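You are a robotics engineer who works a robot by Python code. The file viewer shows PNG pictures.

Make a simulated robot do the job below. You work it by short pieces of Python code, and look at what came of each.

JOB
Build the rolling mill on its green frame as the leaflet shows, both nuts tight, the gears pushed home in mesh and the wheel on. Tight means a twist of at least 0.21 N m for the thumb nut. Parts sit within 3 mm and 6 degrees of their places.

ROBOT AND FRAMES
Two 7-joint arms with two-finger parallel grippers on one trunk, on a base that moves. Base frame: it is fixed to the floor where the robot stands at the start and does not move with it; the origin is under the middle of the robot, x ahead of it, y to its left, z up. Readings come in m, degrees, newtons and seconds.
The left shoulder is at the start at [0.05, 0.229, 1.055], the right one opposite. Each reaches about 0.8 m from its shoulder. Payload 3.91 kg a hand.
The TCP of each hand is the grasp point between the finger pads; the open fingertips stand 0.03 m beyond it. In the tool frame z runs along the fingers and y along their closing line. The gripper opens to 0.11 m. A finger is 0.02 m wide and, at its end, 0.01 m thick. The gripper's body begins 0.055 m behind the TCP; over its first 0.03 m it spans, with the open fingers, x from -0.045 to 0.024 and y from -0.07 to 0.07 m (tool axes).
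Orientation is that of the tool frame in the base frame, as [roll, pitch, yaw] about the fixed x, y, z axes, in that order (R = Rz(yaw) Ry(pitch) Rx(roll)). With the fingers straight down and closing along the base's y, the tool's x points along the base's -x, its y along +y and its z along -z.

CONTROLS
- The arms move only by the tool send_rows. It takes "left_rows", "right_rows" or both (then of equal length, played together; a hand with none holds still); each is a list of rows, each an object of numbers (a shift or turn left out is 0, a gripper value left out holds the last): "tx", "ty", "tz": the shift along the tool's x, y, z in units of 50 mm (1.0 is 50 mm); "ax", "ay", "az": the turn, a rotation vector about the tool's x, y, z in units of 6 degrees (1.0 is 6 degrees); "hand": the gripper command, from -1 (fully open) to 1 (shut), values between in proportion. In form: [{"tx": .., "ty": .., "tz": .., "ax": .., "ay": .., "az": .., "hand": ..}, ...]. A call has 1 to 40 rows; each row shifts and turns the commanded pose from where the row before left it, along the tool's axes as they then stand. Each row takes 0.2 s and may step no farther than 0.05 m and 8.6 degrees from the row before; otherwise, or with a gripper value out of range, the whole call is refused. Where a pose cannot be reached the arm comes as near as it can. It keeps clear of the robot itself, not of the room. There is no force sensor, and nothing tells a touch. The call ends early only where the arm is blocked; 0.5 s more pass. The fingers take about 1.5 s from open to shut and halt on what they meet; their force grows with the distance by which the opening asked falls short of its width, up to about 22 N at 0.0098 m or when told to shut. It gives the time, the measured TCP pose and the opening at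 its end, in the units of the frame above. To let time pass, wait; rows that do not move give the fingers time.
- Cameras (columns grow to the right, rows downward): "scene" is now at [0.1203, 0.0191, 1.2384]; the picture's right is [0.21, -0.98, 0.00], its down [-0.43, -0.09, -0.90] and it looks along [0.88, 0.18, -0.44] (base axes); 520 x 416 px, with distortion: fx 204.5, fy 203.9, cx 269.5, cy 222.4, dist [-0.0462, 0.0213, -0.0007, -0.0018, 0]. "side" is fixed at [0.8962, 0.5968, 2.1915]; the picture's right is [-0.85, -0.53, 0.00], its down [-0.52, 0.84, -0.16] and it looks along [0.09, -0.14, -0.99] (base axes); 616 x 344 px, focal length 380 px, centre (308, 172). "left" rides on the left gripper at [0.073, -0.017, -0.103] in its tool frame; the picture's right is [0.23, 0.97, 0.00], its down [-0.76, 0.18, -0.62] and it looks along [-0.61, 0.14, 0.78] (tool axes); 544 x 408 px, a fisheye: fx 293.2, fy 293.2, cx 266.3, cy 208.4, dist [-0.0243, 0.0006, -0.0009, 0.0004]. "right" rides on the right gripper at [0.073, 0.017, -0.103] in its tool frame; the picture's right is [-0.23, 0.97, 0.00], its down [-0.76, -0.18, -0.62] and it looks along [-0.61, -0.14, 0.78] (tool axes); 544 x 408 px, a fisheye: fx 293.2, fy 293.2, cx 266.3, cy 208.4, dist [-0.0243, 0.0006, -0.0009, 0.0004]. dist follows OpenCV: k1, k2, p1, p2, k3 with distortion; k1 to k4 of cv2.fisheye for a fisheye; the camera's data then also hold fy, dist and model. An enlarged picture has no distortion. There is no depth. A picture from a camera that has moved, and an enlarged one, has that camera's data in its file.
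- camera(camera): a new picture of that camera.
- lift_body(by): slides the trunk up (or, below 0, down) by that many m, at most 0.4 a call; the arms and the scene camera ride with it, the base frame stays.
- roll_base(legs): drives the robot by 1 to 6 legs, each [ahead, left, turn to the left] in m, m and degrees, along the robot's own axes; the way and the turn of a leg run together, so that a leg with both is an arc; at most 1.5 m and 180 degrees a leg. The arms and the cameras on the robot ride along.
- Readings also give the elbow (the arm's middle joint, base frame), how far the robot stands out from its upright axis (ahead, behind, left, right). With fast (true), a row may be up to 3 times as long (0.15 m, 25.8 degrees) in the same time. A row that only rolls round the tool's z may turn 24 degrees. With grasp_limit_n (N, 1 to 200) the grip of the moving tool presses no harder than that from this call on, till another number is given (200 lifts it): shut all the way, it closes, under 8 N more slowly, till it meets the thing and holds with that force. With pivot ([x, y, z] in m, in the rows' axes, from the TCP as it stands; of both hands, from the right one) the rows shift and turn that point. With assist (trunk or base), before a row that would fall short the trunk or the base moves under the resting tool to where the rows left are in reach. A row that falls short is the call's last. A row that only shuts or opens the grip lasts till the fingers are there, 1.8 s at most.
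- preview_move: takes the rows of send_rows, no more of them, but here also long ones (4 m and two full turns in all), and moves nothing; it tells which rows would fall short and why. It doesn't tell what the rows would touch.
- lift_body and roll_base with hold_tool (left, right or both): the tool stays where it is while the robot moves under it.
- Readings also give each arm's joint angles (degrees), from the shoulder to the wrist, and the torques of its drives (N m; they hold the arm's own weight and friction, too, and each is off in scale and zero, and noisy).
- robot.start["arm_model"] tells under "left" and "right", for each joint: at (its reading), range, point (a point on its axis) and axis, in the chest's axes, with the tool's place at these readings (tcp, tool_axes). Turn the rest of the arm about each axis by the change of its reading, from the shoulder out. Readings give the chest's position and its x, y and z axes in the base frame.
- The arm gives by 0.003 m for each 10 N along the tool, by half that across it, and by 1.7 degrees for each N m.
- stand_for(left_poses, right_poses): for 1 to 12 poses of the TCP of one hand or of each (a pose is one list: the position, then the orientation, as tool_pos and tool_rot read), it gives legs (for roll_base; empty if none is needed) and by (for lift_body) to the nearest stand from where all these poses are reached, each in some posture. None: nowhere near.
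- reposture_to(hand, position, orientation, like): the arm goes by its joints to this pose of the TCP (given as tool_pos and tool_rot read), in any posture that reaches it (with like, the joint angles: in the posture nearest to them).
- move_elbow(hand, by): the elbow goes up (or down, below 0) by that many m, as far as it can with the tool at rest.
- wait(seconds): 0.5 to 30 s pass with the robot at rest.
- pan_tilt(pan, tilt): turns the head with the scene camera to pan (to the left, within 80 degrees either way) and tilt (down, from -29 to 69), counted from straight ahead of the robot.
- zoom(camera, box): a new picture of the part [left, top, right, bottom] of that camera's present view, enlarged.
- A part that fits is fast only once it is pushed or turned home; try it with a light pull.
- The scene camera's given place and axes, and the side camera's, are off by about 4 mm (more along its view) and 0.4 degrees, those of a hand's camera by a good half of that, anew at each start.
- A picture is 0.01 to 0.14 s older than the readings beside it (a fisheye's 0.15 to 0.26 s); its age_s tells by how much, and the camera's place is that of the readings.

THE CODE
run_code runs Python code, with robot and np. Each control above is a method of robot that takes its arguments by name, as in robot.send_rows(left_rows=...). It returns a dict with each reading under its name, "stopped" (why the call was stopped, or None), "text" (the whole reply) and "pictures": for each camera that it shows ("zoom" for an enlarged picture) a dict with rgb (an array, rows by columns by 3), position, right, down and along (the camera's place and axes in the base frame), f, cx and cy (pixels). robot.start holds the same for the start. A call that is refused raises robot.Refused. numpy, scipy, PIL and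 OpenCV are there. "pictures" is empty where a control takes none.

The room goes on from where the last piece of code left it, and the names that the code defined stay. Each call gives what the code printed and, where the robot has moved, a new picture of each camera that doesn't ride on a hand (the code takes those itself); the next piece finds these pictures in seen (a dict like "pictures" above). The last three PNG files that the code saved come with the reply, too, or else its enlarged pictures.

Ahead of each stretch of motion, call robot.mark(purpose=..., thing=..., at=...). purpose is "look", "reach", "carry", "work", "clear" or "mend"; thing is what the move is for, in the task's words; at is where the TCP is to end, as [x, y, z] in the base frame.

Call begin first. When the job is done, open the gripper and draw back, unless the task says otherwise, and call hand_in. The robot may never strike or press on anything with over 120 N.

Request:
begin()

```text
The code runs in /workdir/runs/start0.
t: 0.0
left_tool_pos: [0.4205, 0.1738, 1.0358]
left_tool_rot: [-179.9, -0.1, -180.0]
left_finger_gap: 0.1099
left_joint angles: [97.1, 39.8, -67.2, 102.7, -77.7, 115.2, -113.3]
left_joint torques: [13.27, -0.56, 5.84, -0.68, -0.01, 0.03, 0.02]
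left_elbow: [0.3001, 0.4124, 1.0916]
right_tool_pos: [0.3957, -0.1288, 1.0886]
right_tool_rot: [-179.9, 0.0, -179.9]
right_finger_gap: 0.1099
right_joint angles: [108.1, 33.1, -70.6, 99.6, -68.2, 115.2, -105.8]
right_joint torques: [13.63, -0.72, 6.56, -2.42, 0.08, 0.02, -0.02]
right_elbow: [0.3064, -0.3827, 1.1464]
trunk travel left (down, up): [-0.275, 0.228]
robot x, y, heading: [0.0007, -0.0011, -0.2]
stands out: [0.467, 0.295, 0.483, 0.45]
chest position: [-0.0005, -0.0005, 1.0549]
chest axes: [[1.0, 0.0, 0.0], [0.0, 1.0, 0.0], [0.0, 0.0, 1.0]]
head pan, tilt: [11.9, 26.2]
at 0 s; pictures: scene, side
```

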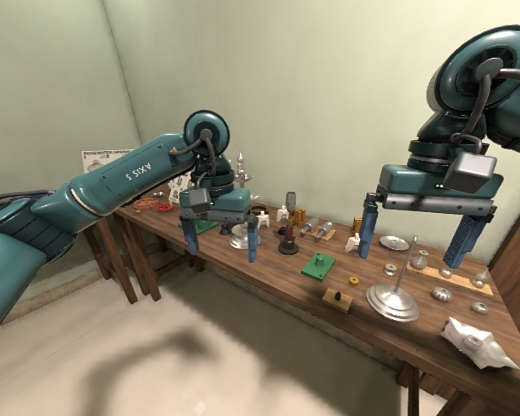

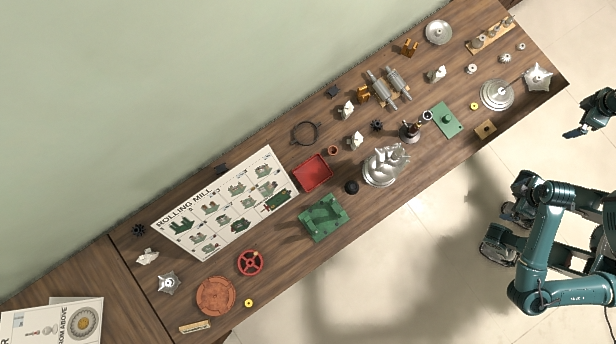

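```python
from PIL import Image
import json
def sv(p,n):
    Image.fromarray(np.asarray(p['rgb']).astype('uint8')).save(n)
r=robot.zoom(camera='side',box=[145,135,305,265]); sv(r['pictures']['zoom'],'a.png')
print({k:v for k,v in r['pictures']['zoom'].items() if k!='rgb'}, r['pictures']['zoom']['rgb'].shape)
r=robot.zoom(camera='side',box=[330,10,560,160]); sv(r['pictures']['zoom'],'b.png')
r=robot.zoom(camera='side',box=[170,150,390,340]); sv(r['pictures']['zoom'],'c.png')
print(robot.start.keys()); print(robot.start['arm_model'])
print([m for m in dir(robot) if not m.startswith('_')])
```

```text
{'position': array([0.8962, 0.5968, 2.1915]), 'right': array([-0.8471, -0.5315,  0.    ]), 'down': array([-0.5245,  0.836 , -0.1609]), 'along': array([ 0.0855, -0.1363, -0.987 ]), 'f': 1006.8, 'cx': 527.6, 'cy': 97.9, 'age_s': 0.092} (344, 616, 3)
dict_keys(['stopped', 'text', 't', 'left_tool_pos', 'left_tool_rot', 'left_finger_gap', 'left_joint angles', 'left_joint torques', 'left_elbow', 'right_tool_pos', 'right_tool_rot', 'right_finger_gap', 'right_joint angles', 'right_joint torques', 'right_elbow', 'trunk travel left (down, up)', 'robot x, y, heading', 'stands out', 'chest position', 'chest axes', 'head pan, tilt', 'pictures', 'arm_model'])
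{'left': {'at': [97.07, 39.8, -67.2, 102.66, -77.72, 115.16, -113.27], 'range': [[-66.0, 170.0], [-23.0, 147.0], [-147.0, 147.0], [2.0, 144.0], [-164.0, 164.0], [-115.0, 115.0], [-172.0, 172.0]], 'point': [[0.05, 0.1646, 0.0], [0.05, 0.229, 0.0], [0.1209, 0.2885, 0.0088], [0.2971, 0.4133, 0.0384], [0.3487, 0.3428, 0.0831], [0.4217, 0.1732, 0.1699], [0.4217, 0.1732, 0.1149]], 'axis': [[0.0, -1.0, 0.0], [-0.123, 0.0, 0.9924], [-0.7625, -0.6401, -0.0945], [0.3596, -0.2977, -0.8844], [-0.3578, 0.8313, -0.4253], [0.9186, 0.3953, -0.0001], [0.0, 0.0002, 1.0]], 'slides': [False, False, False, False, False, False, False], 'tcp': [0.4217, 0.1732, -0.0201], 'tool_axes': [[-1.0, -0.0002, 0.0], [-0.0002, 1.0, -0.0002], [0.0, -0.0002, -1.0]]}, 'right': {'at': [108.09, 33.08, -70.6, 99.65, -68.17, 115.16, -105.83], 'range': [[-66.0, 170.0], [-23.0, 147.0], [-147.0, 147.0], [2.0, 144.0], [-164.0, 164.0], [-115.0, 115.0], [-172.0, 172.0]], 'point': [[0.05, -0.1646, 0.0], [0.05, -0.229, 0.0], [0.1241, -0.2798, 0.0242], [0.3046, -0.3824, 0.0902], [0.3454, -0.3069, 0.1377], [0.3958, -0.1293, 0.2245], [0.3958, -0.1293, 0.1695]], 'axis': [[0.0, -1.0, 0.0], [0.3105, 0.0, -0.9506], [0.7965, -0.5459, 0.2602], [-0.4652, -0.2783, 0.8403], [0.2473, 0.8706, 0.4253], [-0.962, 0.2731, 0.0004], [-0.0003, 0.0003, -1.0]], 'slides': [False, False, False, False, False, False, False], 'tcp': [0.3958, -0.1293, 0.0345], 'tool_axes': [[-1.0, 0.0003, 0.0003], [0.0003, 1.0, 0.0003], [-0.0003, 0.0003, -1.0]]}}
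['Refused', 'start']
at 0 s; pictures: a.png, b.png, c.png
```

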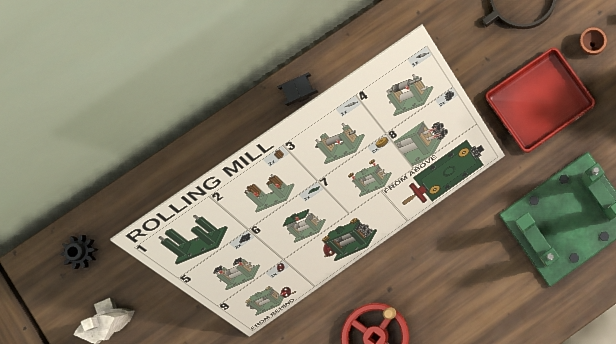

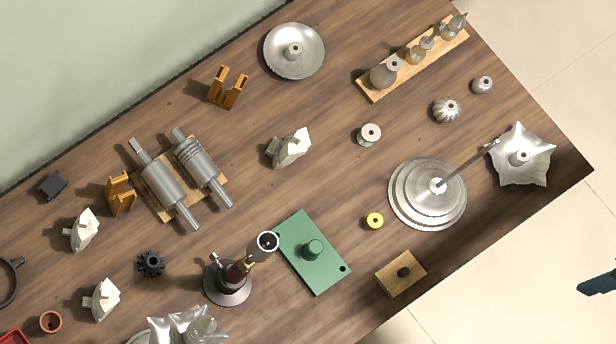

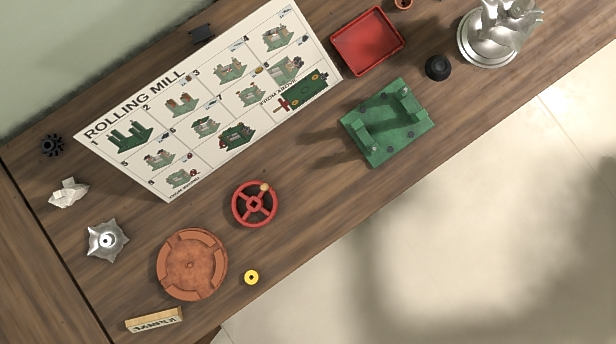

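```python
import cv2
def zoom(cam,box,name=None):
    r=robot.zoom(camera=cam,box=[float(b) for b in box]); p=r['pictures']['zoom']
    if name: sv(p,name)
    return p
def proj(p,X):
    X=np.asarray(X,float); d=X-p['position']
    z=d@p['along']; x=d@p['right']/z; y=d@p['down']/z
    return np.stack([p['f']*x+p['cx'],p['f']*y+p['cy']],-1)
def ray(p,uv):
    u,v=uv
    d=p['along']+p['right']*(u-p['cx'])/p['f']+p['down']*(v-p['cy'])/p['f']
    return d/np.linalg.norm(d)
def onz(p,uv,z):
    d=ray(p,uv); t=(z-p['position'][2])/d[2]; return p['position']+t*d
def tri(*obs):
    A=np.zeros((3,3));b=np.zeros(3)
    for p,uv in obs:
        d=ray(p,uv);M=np.eye(3)-np.outer(d,d);A+=M;b+=M@p['position']
    X=np.linalg.solve(A,b)
    return X,[np.round(proj(p,X)-uv,1) for p,uv in obs]
def mosaic(cam,box,k=6,W=616,H=344):
    # returns virtual pinhole pic of the camera's (undistorted) view
    l,t,r,b=box; w=W/k; h=H/k
    tiles=[]
    nx=int(np.ceil((r-l)/(w*0.9))); ny=int(np.ceil((b-t)/(h*0.9)))
    for j in range(ny):
        for i in range(nx):
            x=l+i*w*0.9; y=t+j*h*0.9
            x=min(x,W-w); y=min(y,H-h)
            tiles.append(zoom(cam,[x,y,x+w,y+h]))
    return tiles
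def render(tiles,virt,size):
    Wd,Hd=size
    u,v=np.meshgrid(np.arange(Wd),np.arange(Hd))
    D=virt['along']+virt['right']*((u-virt['cx'])/virt['f'])[...,None]+virt['down']*((v-virt['cy'])/virt['f'])[...,None]
    return paint(tiles,virt['position']+D)
def paint(tiles,P):
    out=np.zeros(P.shape[:2]+(3,),np.uint8); best=np.full(P.shape[:2],-1.)
    for p in tiles:
        uv=proj(p,P).astype('float32'); h,w=p['rgb'].shape[:2]
        m=np.minimum(np.minimum(uv[...,0],w-1-uv[...,0]),np.minimum(uv[...,1],h-1-uv[...,1]))
        m[((P-p['position'])@p['along'])<=0]=-9
        im=cv2.remap(np.asarray(p['rgb']).astype('uint8'),uv[...,0],uv[...,1],cv2.INTER_CUBIC)
        s=(m>best)&(m>=0); out[s]=im[s]; best[s]=m[s]
    return out
T_leaf=mosaic('side',[145,135,305,265])
print(len(T_leaf),[(round(t['f']),t['cx'],t['cy']) for t in T_leaf])
S0=robot.start['pictures']['side']
print({k:v for k,v in S0.items() if k!='rgb'})
virt=dict(S0); k=6; virt['f']=S0['f']*k; virt['cx']=(S0['cx']-145)*k; virt['cy']=(S0['cy']-135)*k
im=render(T_leaf,virt,(960,780)); Image.fromarray(im).save('a.png')
zoom('scene',[60,130,240,260],'b.png')
zoom('scene',[240,170,520,380],'c.png')
```

```text
6 [(2282, 977.7, 222.1), (2282, 423.5, 222.1), (2282, 977.7, -87.4), (2282, 423.5, -87.4), (2282, 977.7, -396.9), (2282, 423.5, -396.9)]
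{'position': array([0.8962, 0.5968, 2.1915]), 'right': array([-0.8471, -0.5315,  0.    ]), 'down': array([-0.5245,  0.836 , -0.1609]), 'along': array([ 0.0855, -0.1363, -0.987 ]), 'f': 380.5, 'cx': 308.0, 'cy': 172.0, 'age_s': 0.092}
at 0 s; pictures: a.png, b.png, c.png
```

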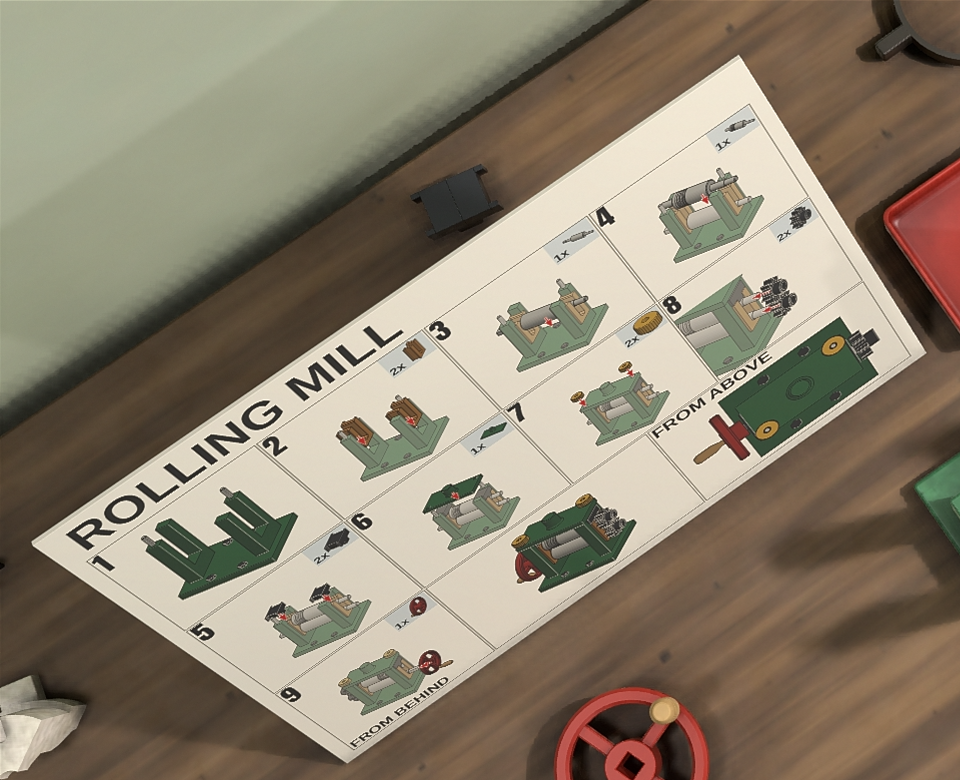

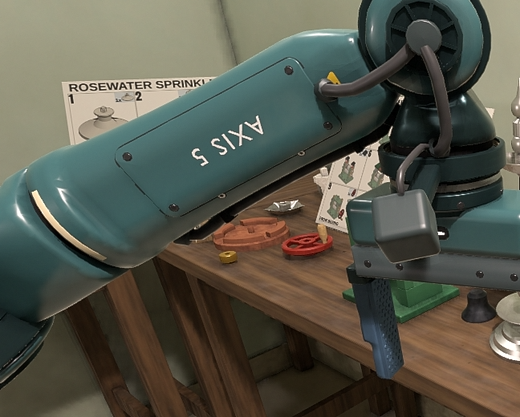

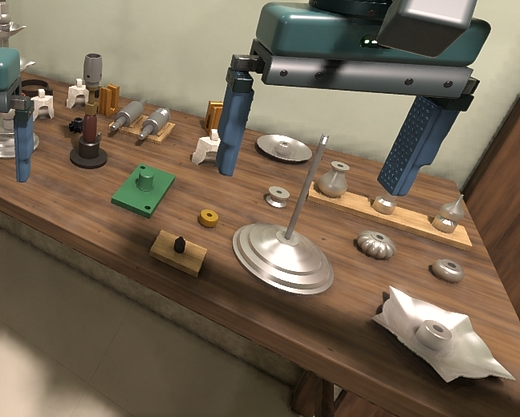

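```python
src=np.float32([[32,543],[739,56],[927,352],[348,764]])
Wd,Hd=1680,1188
Hm=cv2.getPerspectiveTransform(np.float32([[0,0],[Wd,0],[Wd,Hd],[0,Hd]]),src)
u,v=np.meshgrid(np.arange(Wd),np.arange(Hd))
q=np.stack([u,v,np.ones_like(u)],-1)@Hm.T; q=q[...,:2]/q[...,2:]
D=virt['along']+virt['right']*((q[...,0]-virt['cx'])/virt['f'])[...,None]+virt['down']*((q[...,1]-virt['cy'])/virt['f'])[...,None]
Image.fromarray(paint(T_leaf,virt['position']+D)).save('a.png')
T_all=mosaic('side',[100,0,570,344])
virt2=dict(S0); k=6; virt2['f']=S0['f']*k; virt2['cx']=(S0['cx']-320)*k; virt2['cy']=(S0['cy']-15)*k
Image.fromarray(render(T_all,virt2,(1500,1000))).save('b.png')
virt3=dict(S0); k=6; virt3['f']=S0['f']*k; virt3['cx']=(S0['cx']-170)*k; virt3['cy']=(S0['cy']-140)*k
Image.fromarray(render(T_all,virt3,(1400,1200))).save('c.png')
```

```text
at 0 s; pictures: a.png, b.png, c.png
```

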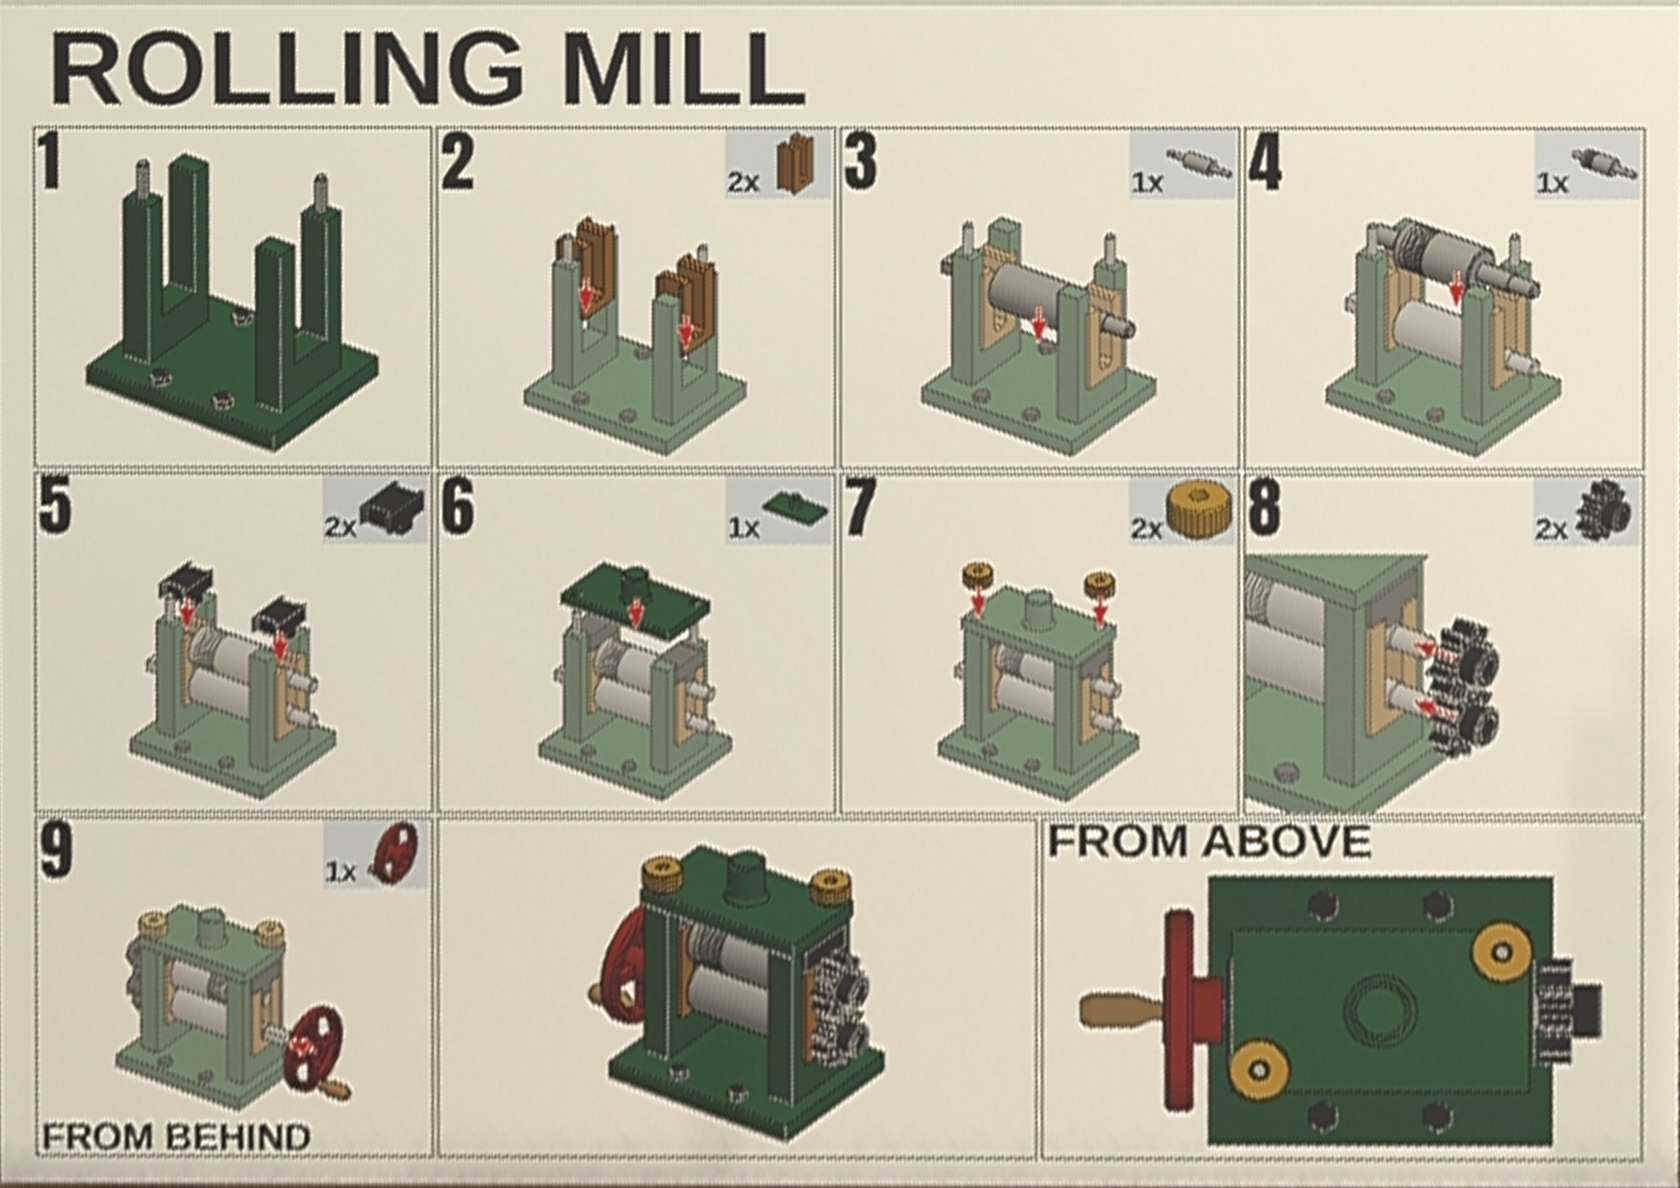

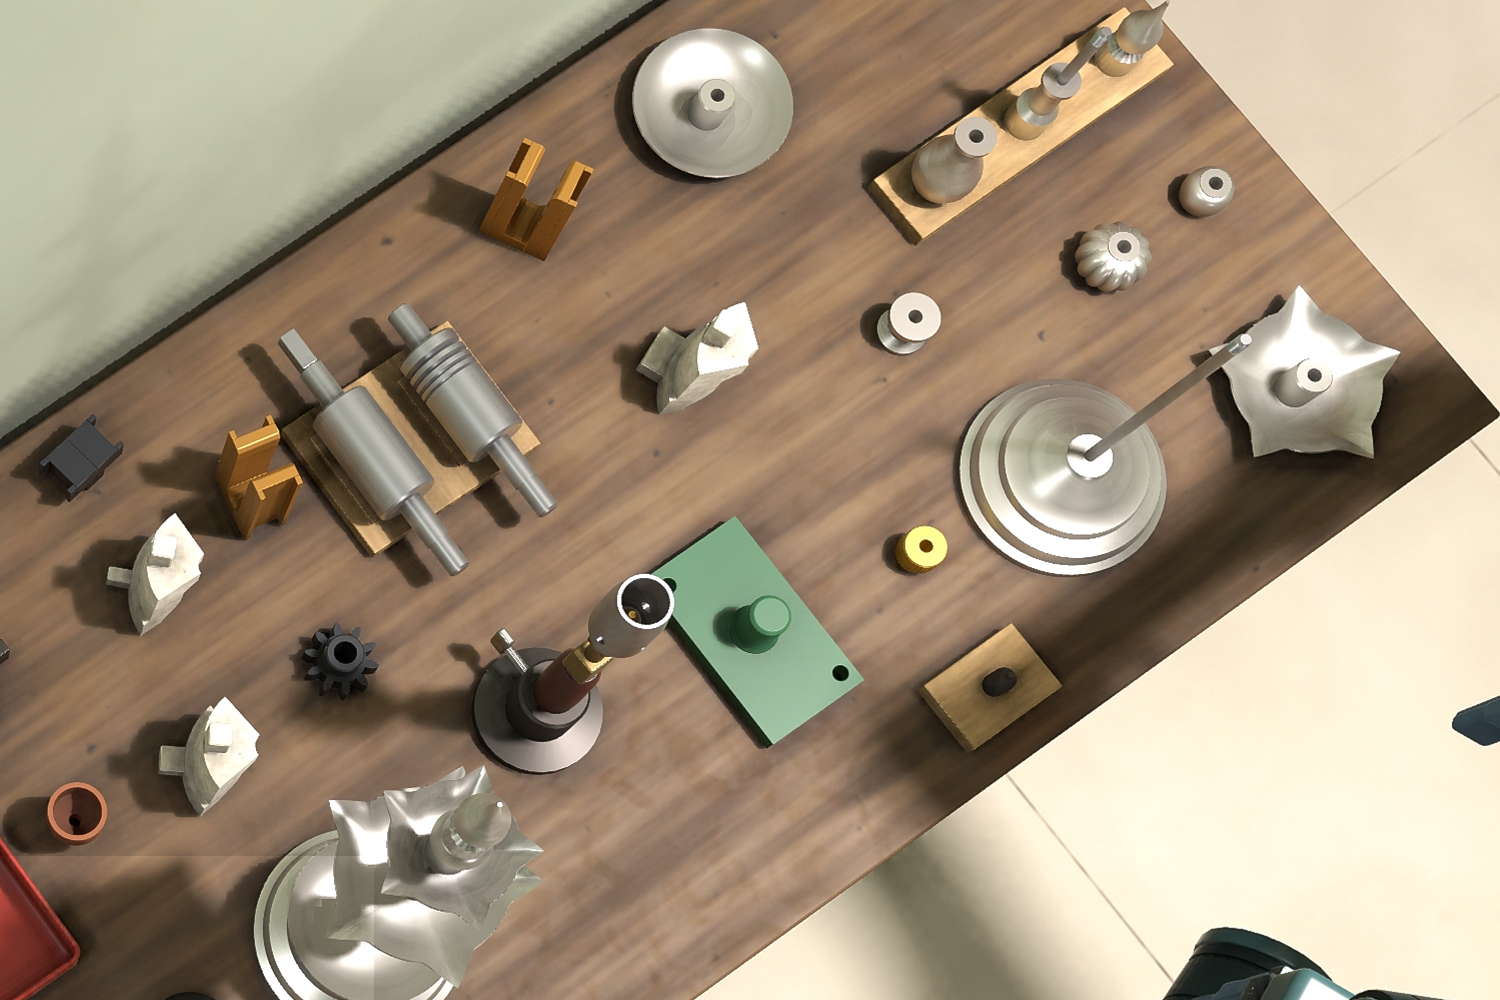

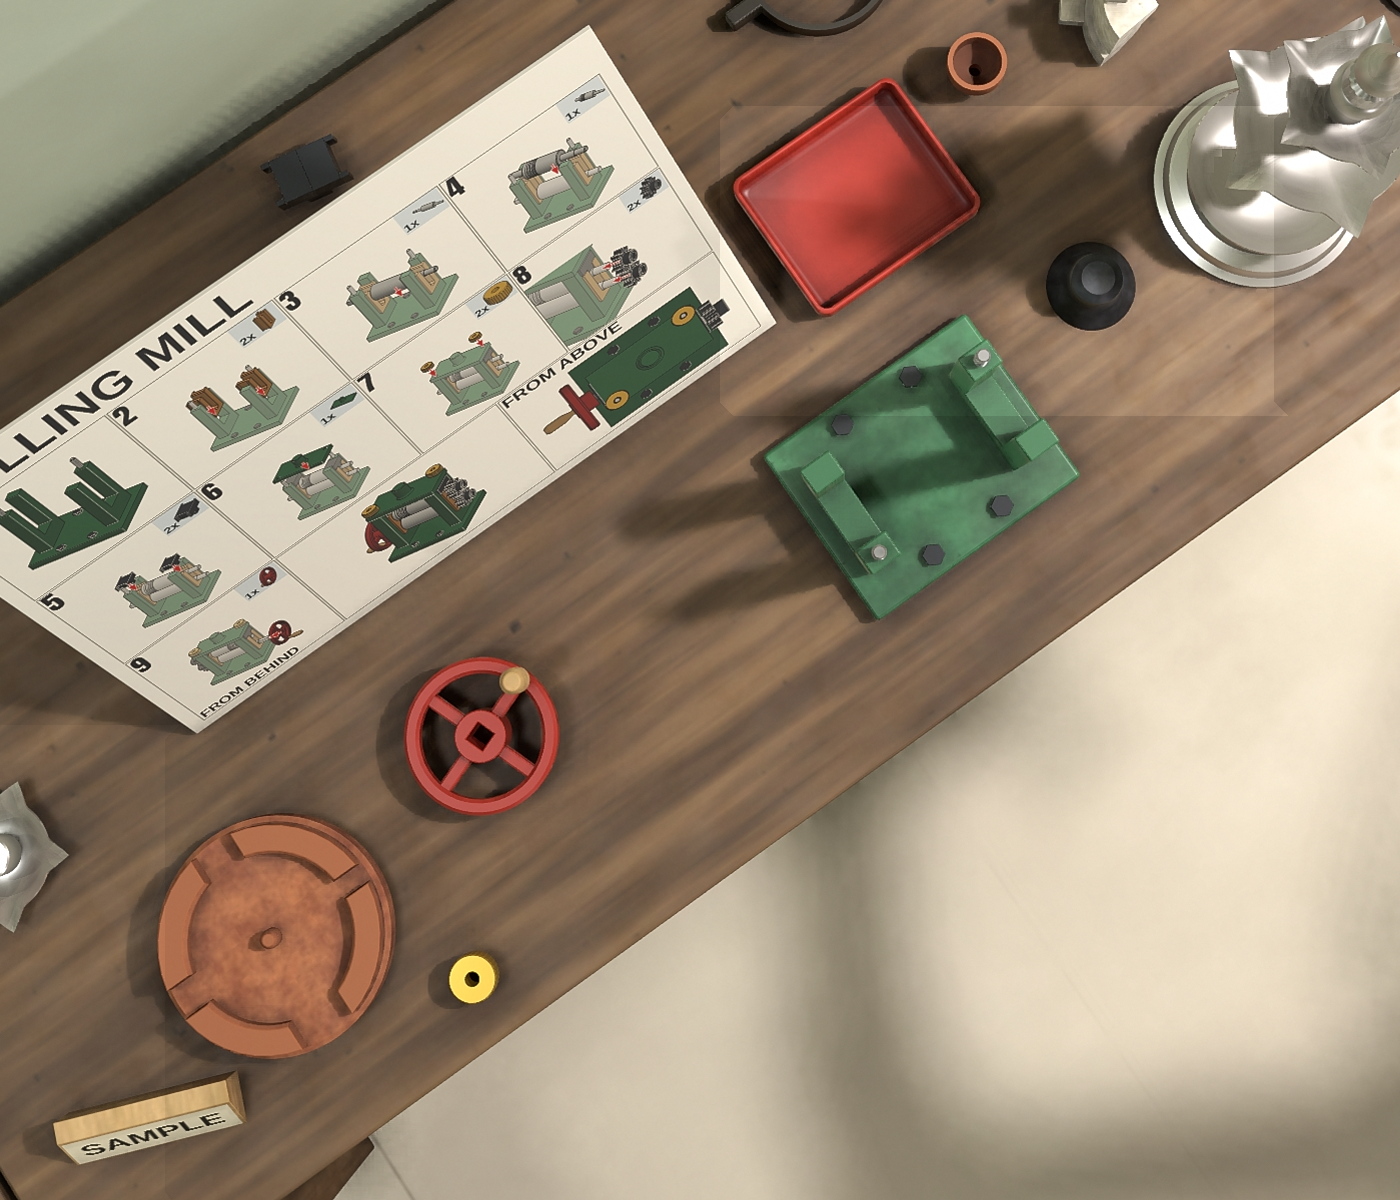

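```python
Z1=zoom('scene',[290,240,377,310],'a.png')
Z2=zoom('scene',[270,185,357,255],'b.png')
Z3=zoom('scene',[110,175,240,250],'c.png')
print(Z1['position'],Z1['f'])
```

```text
[0.1203 0.0191 1.2384] 1185.3
at 0 s; pictures: a.png, b.png, c.png
```

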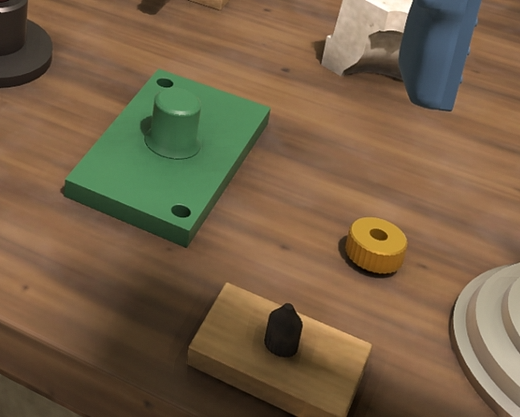

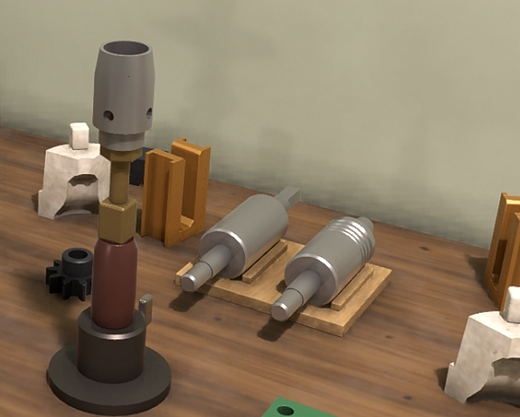

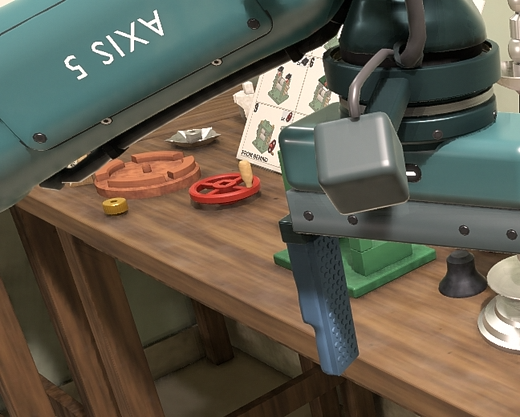

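```python
np.set_printoptions(precision=4,suppress=True,linewidth=160)
for n,a,b in [('nut',(Z1,(378.5,235)),(virt2,(926,546))),('caphole near',(Z1,(181,211)),(virt2,(840.5,673))),('cap far right corner',(Z1,(269,109)),(virt2,(736,517))),('cap near right corner',(Z1,(188,231)),(virt2,(863,679))),
 ('cap near left',(Z1,(66,181)),(virt2,(771,745))),('gear hole',(Z2,(77,256)),(virt2,(345,652))),('torch top',(Z2,(125,48)),(virt2,(646,601))),
 ('board near right',(Z2,(345,325)),(virt2,(540,442))),('nut2',(Z3,(115,202)),(virt3,(472,979))),('handle top',(Z3,(245,162)),(virt3,(515,680))),('frame corner',(Z3,(436,251)),(virt3,(969,317)))]:
    print(n,*tri(a,b))
```

```text
nut [ 0.6201 -0.1323  0.8253] [array([ 4.6, -1.3]), array([-1.8,  3.4])]
caphole near [ 0.6248 -0.0358  0.8191] [array([ 2.7, -0.8]), array([-0.8,  2.2])]
cap far right corner [ 0.7285 -0.0893  0.818 ] [array([ 4.3, -1.4]), array([-1.8,  3.9])]
cap near right corner [ 0.611  -0.0395  0.8186] [array([ 3.6, -1.1]), array([-1.1,  2.9])]
cap near left [0.6389 0.0255 0.8166] [array([ 0.9, -0.2]), array([-0.2,  0.7])]
gear hole [0.892  0.1204 0.83  ] [array([ 2.6, -0.8]), array([-0.8,  3.1])]
torch top [0.772  0.0813 1.0283] [array([ 3. , -1.2]), array([-1.2,  3.2])]
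board near right [ 0.8573 -0.069   0.8154] [array([ 2.7, -0.9]), array([-1.2,  2.8])]
nut2 [0.9452 0.9051 0.8197] [array([-0.8,  0. ]), array([-0.2, -1.6])]
handle top [1.0128 0.7463 0.8641] [array([-0.4,  0. ]), array([-0. , -0.8])]
frame corner [0.9028 0.4257 0.8159] [array([-0.7,  0.2]), array([ 0.1, -1.4])]
at 0 s; pictures: none, as the robot has not moved
```

```python
def topview(tiles,z,x0,x1,y0,y1,s=1000,grid=0.1,name=None):
    # picture: up = +x, left = +y
    ys=np.arange(y1,y0,-1/s); xs=np.arange(x1,x0,-1/s)
    Y,X=np.meshgrid(ys,xs)
    im=paint(tiles,np.stack([X,Y,np.full_like(X,z)],-1)).copy()
    if grid:
        for x in np.arange(np.ceil(x0/grid)*grid,x1,grid):
            r=int(round((x1-x)*s)); ov=im.copy(); cv2.line(ov,(0,r),(im.shape[1],r),(0,255,255),1); im=cv2.addWeighted(ov,.4,im,.6,0); cv2.putText(im,'%.2f'%x,(2,r-2),0,0.5,(0,0,255),1)
        for y in np.arange(np.ceil(y0/grid)*grid,y1,grid):
            c=int(round((y1-y)*s)); ov=im.copy(); cv2.line(ov,(c,0),(c,im.shape[0]),(0,255,255),1); im=cv2.addWeighted(ov,.4,im,.6,0); cv2.putText(im,'%.2f'%y,(c+2,14),0,0.5,(0,0,255),1)
    if name: Image.fromarray(im).save(name)
    return im
topview(T_all,0.805,0.4,1.55,-0.5,1.3,s=1000,name='a.png');
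```

```text
at 0 s; pictures: a.png
```

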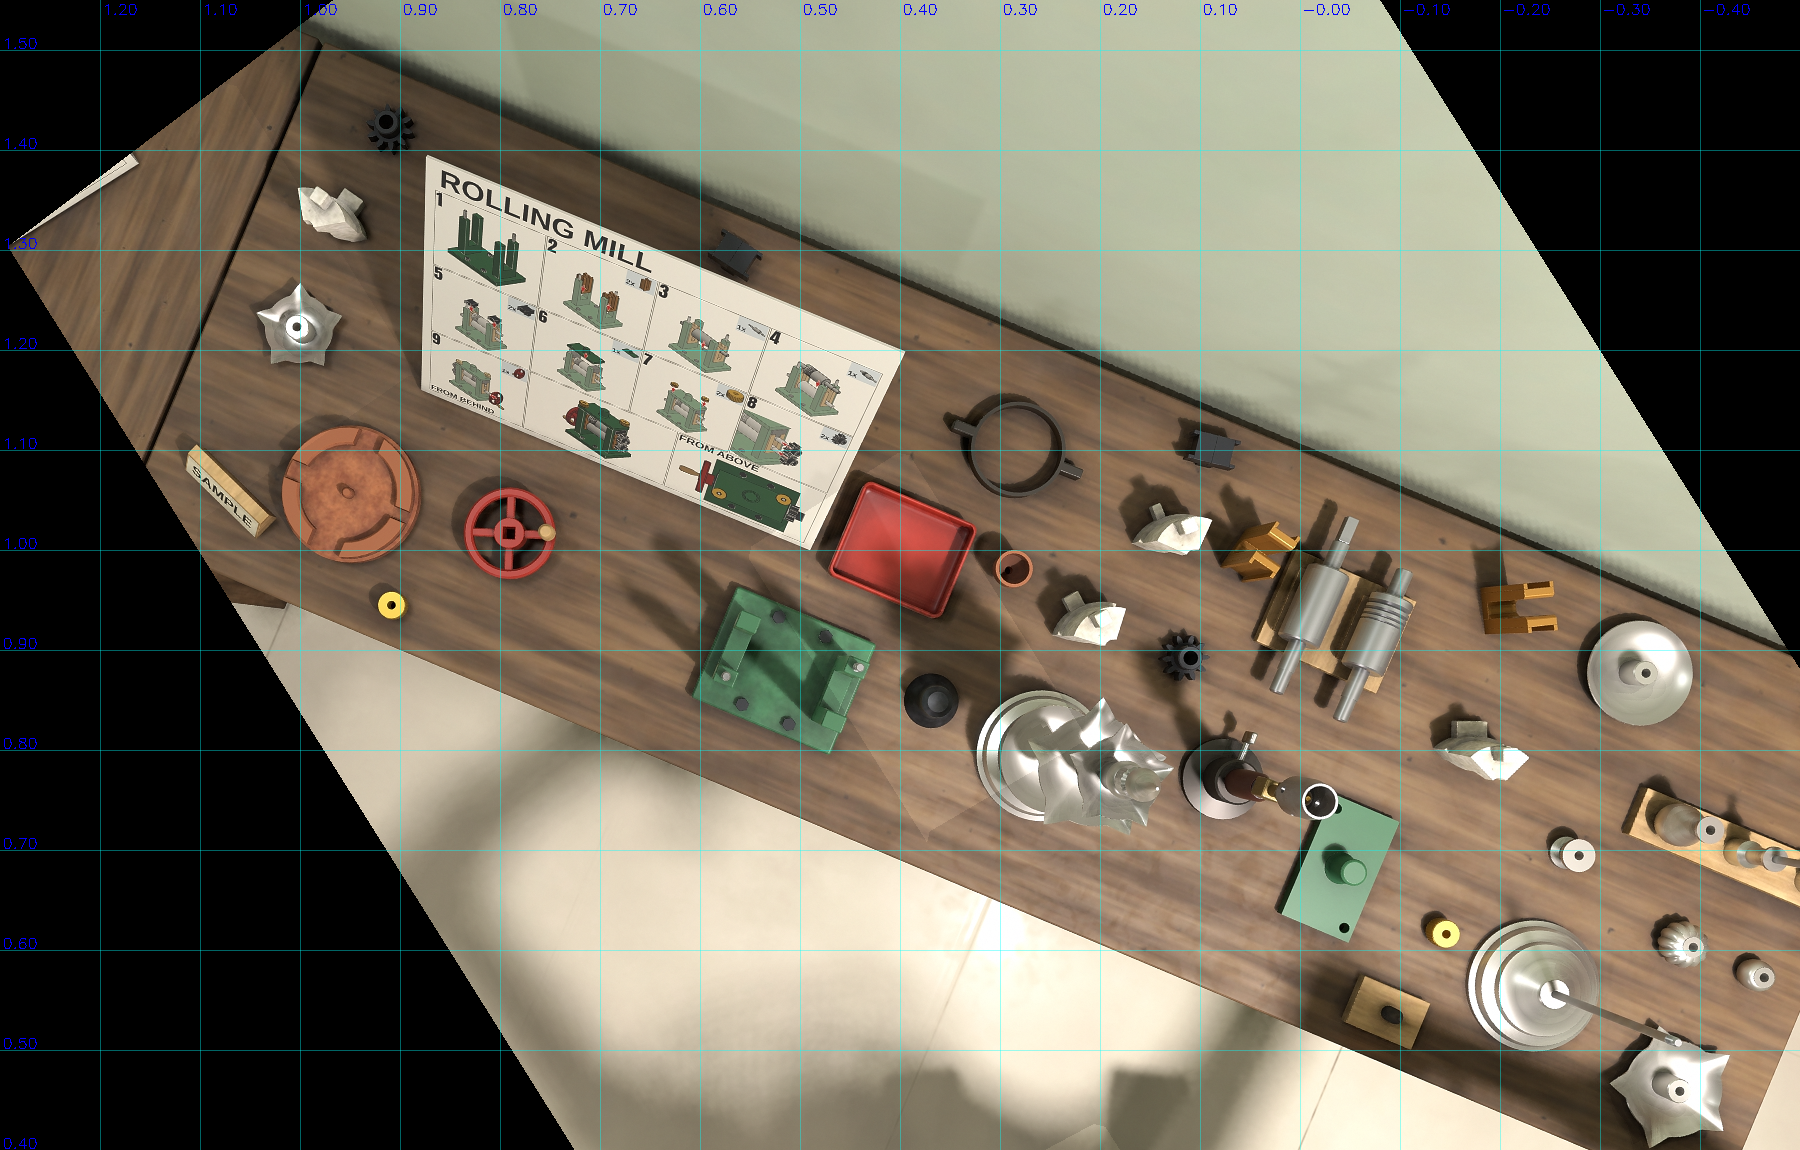

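```python
import time,datetime
T_rob=mosaic('side',[440,70,616,344],k=4)
v=dict(S0); k=4; v['f']=S0['f']*k; v['cx']=(S0['cx']-440)*k; v['cy']=(S0['cy']-70)*k
Image.fromarray(render(T_rob,v,(704,1096))).save('a.png'); vrob=v
Z4=zoom('scene',[180,135,310,265],'b.png')
Z5=zoom('scene',[340,215,500,345],'c.png')
print(robot.start['text'])
```

```text
t: 0.0
left_tool_pos: [0.4205, 0.1738, 1.0358]
left_tool_rot: [-179.9, -0.1, -180.0]
left_finger_gap: 0.1099
left_joint angles: [97.1, 39.8, -67.2, 102.7, -77.7, 115.2, -113.3]
left_joint torques: [13.27, -0.56, 5.84, -0.68, -0.01, 0.03, 0.02]
left_elbow: [0.3001, 0.4124, 1.0916]
right_tool_pos: [0.3957, -0.1288, 1.0886]
right_tool_rot: [-179.9, 0.0, -179.9]
right_finger_gap: 0.1099
right_joint angles: [108.1, 33.1, -70.6, 99.6, -68.2, 115.2, -105.8]
right_joint torques: [13.63, -0.72, 6.56, -2.42, 0.08, 0.02, -0.02]
right_elbow: [0.3064, -0.3827, 1.1464]
trunk travel left (down, up): [-0.275, 0.228]
robot x, y, heading: [0.0007, -0.0011, -0.2]
stands out: [0.467, 0.295, 0.483, 0.45]
chest position: [-0.0005, -0.0005, 1.0549]
chest axes: [[1.0, 0.0, 0.0], [0.0, 1.0, 0.0], [0.0, 0.0, 1.0]]
head pan, tilt: [11.9, 26.2]
at 0 s; pictures: a.png, b.png, c.png
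```

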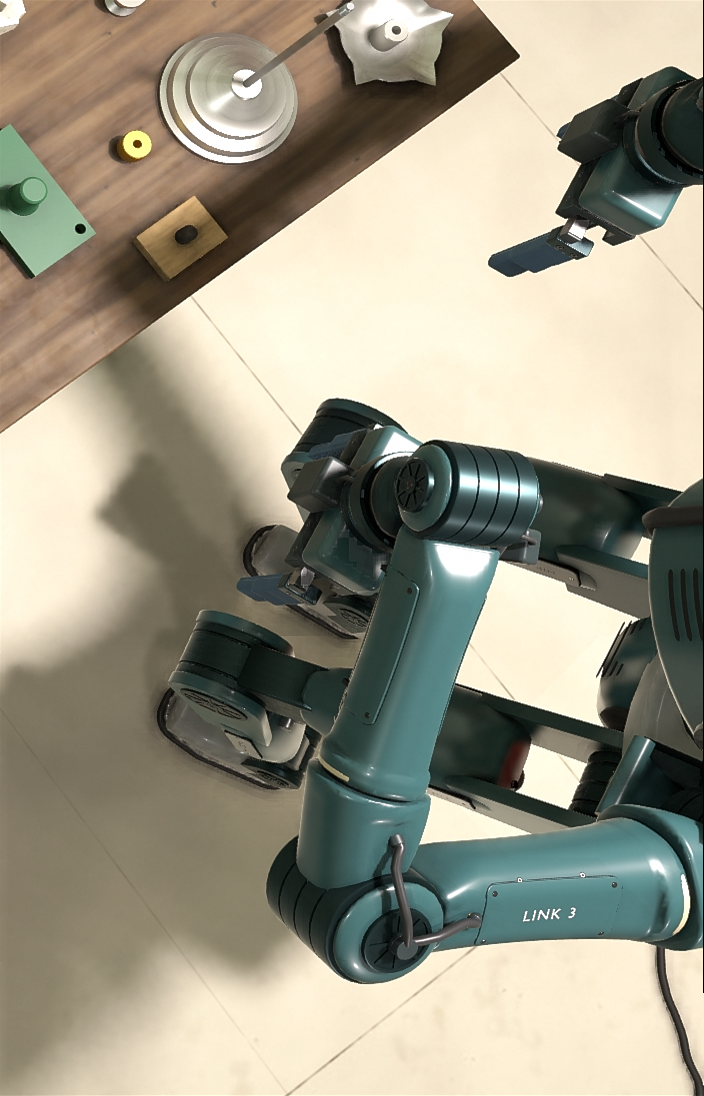

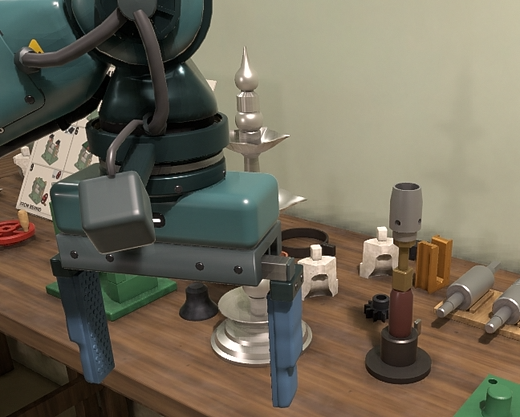

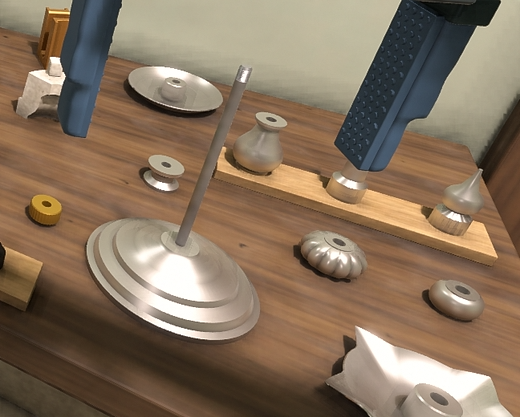

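```python
print('lamp top',*tri((Z4,(245,45)),(virt2,(501,803))))
print('rod top',*tri((Z5,(246,68)),(virt2,(1245,341))))
print('bell top',*tri((Z3,(460,257)),(virt3,(1097,281))))
print('foot toe',onz(vrob,(158,715),0.03),onz(vrob,(245,545),0.03))
for z in (0.3,0.4,0.5): print('knee',z,onz(vrob,(178,650),z),onz(vrob,(295,440),z))
zoom('scene',[0,180,300,416],'a.png');zoom('scene',[260,208,520,416],'b.png');
zoom('side',[400,0,616,121],'c.png');
```

```text
lamp top [0.7957 0.2592 1.1612] [array([ 0.4, -0.2]), array([-0.2,  1. ])]
rod top [ 0.5669 -0.2251  1.0143] [array([ 5.7, -1.8]), array([-5.2,  5.4])]
bell top [0.8492 0.37   0.8404] [array([-0.6,  0.1]), array([ 0.1, -1.1])]
foot toe [0.0436 0.1574 0.03  ] [ 0.0503 -0.1176  0.03  ]
knee 0.3 [0.1661 0.13   0.3   ] [ 0.1636 -0.1788  0.3   ]
knee 0.4 [0.2047 0.1546 0.4   ] [ 0.2023 -0.1378  0.4   ]
knee 0.5 [0.2433 0.1793 0.5   ] [ 0.2411 -0.0968  0.5   ]
at 0 s; pictures: a.png, b.png, c.png
```

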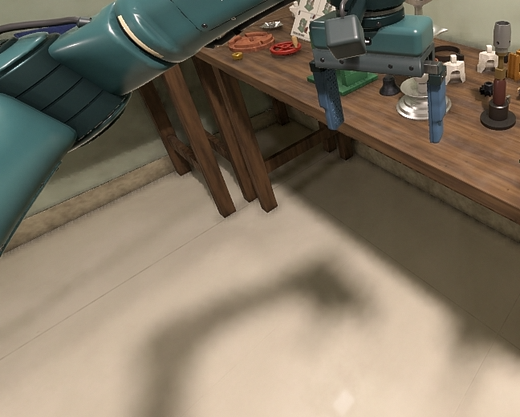

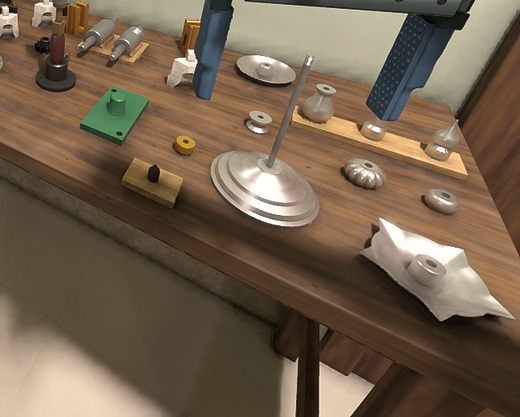

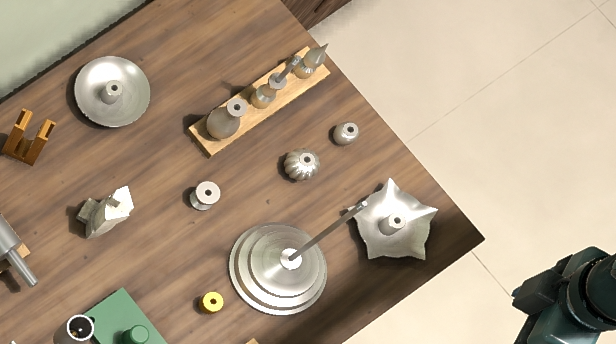

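```python
e1=onz(virt3,(370,1137),0.805); e2=onz(virt3,(1400,398),0.805); e3=onz(virt2,(1497,415),0.805)
print(e1,e2,e3,np.degrees(np.arctan2((e1-e3)[0],(e1-e3)[1])))
c=[onz(virt3,p,0.817) for p in [(765,459),(968,316),(1079,474),(876,617)]]
print(np.array(c)); print([np.linalg.norm(c[i]-c[(i+1)%4]) for i in range(4)],[np.degrees(np.arctan2(*(c[i]-c[(i+1)%4])[:2])) for i in range(4)])
from scipy.spatial.transform import Rotation as Ro
HB=-22.3
RB=Ro.from_euler('z',HB,degrees=True).as_matrix()
def B(u,w=None,z=None):
    p=np.array([u,w,z],float) if w is not None else np.asarray(u,float)
    return p@RB.T
def toB(p): return np.asarray(p,float)@RB
def ortho(tiles,z,u0,u1,w0,w1,s=1000,grid=0.1,name=None):
    ws=w1-np.arange(int(round((w1-w0)*s)))/s; us=u1-np.arange(int(round((u1-u0)*s)))/s
    Wg,Ug=np.meshgrid(ws,us)
    im=paint(tiles,np.stack([Ug,Wg,np.full_like(Ug,z)],-1)@RB.T).copy()
    if grid:
        ov=im.copy()
        for x in np.arange(np.ceil(u0/grid)*grid,u1,grid):
            r=int(round((u1-x)*s)); cv2.line(ov,(0,r),(im.shape[1],r),(0,255,255),1); cv2.putText(im,'%.2f'%x,(2,r-2),0,0.45,(255,255,0),1);cv2.putText(ov,'%.2f'%x,(2,r-2),0,0.45,(255,255,0),1)
        for y in np.arange(np.ceil(w0/grid)*grid,w1,grid):
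            c=int(round((w1-y)*s)); cv2.line(ov,(c,0),(c,im.shape[0]),(0,255,255),1); cv2.putText(im,'%.2f'%y,(c+2,14),0,0.45,(255,255,0),1);cv2.putText(ov,'%.2f'%y,(c+2,14),0,0.45,(255,255,0),1)
        im=cv2.addWeighted(ov,.35,im,.65,0)
    if name: Image.fromarray(im).save(name)
    return im
ortho(T_all,0.805,0.42,1.1,-0.25,1.55,s=1000,name='a.png')
ortho(T_all,0.817,0.5,0.74,0.6,0.95,s=4000,grid=0.02,name='b.png')
ortho(T_all,0.83,0.72,1.02,0.1,0.56,s=3500,grid=0.02,name='c.png');
print(toB(S0['position']))
```

```text
[0.9466 1.0131 0.805 ] [0.6552 0.3282 0.805 ] [ 0.3479 -0.417   0.805 ] 22.71540641850419
[[0.9612 0.5642 0.817 ]
 [0.9032 0.4263 0.817 ]
 [0.7973 0.4719 0.817 ]
 [0.8557 0.6078 0.817 ]]
[np.float64(0.14954153792570662), np.float64(0.11525398867597662), np.float64(0.14789864994619223), np.float64(0.11410942179507585)] [np.float64(22.80703246868408), np.float64(113.30102036315279), np.float64(-156.7504933975793), np.float64(-67.52116190948401)]
[0.6027 0.8922 2.1915]
at 0 s; pictures: a.png, b.png, c.png
```

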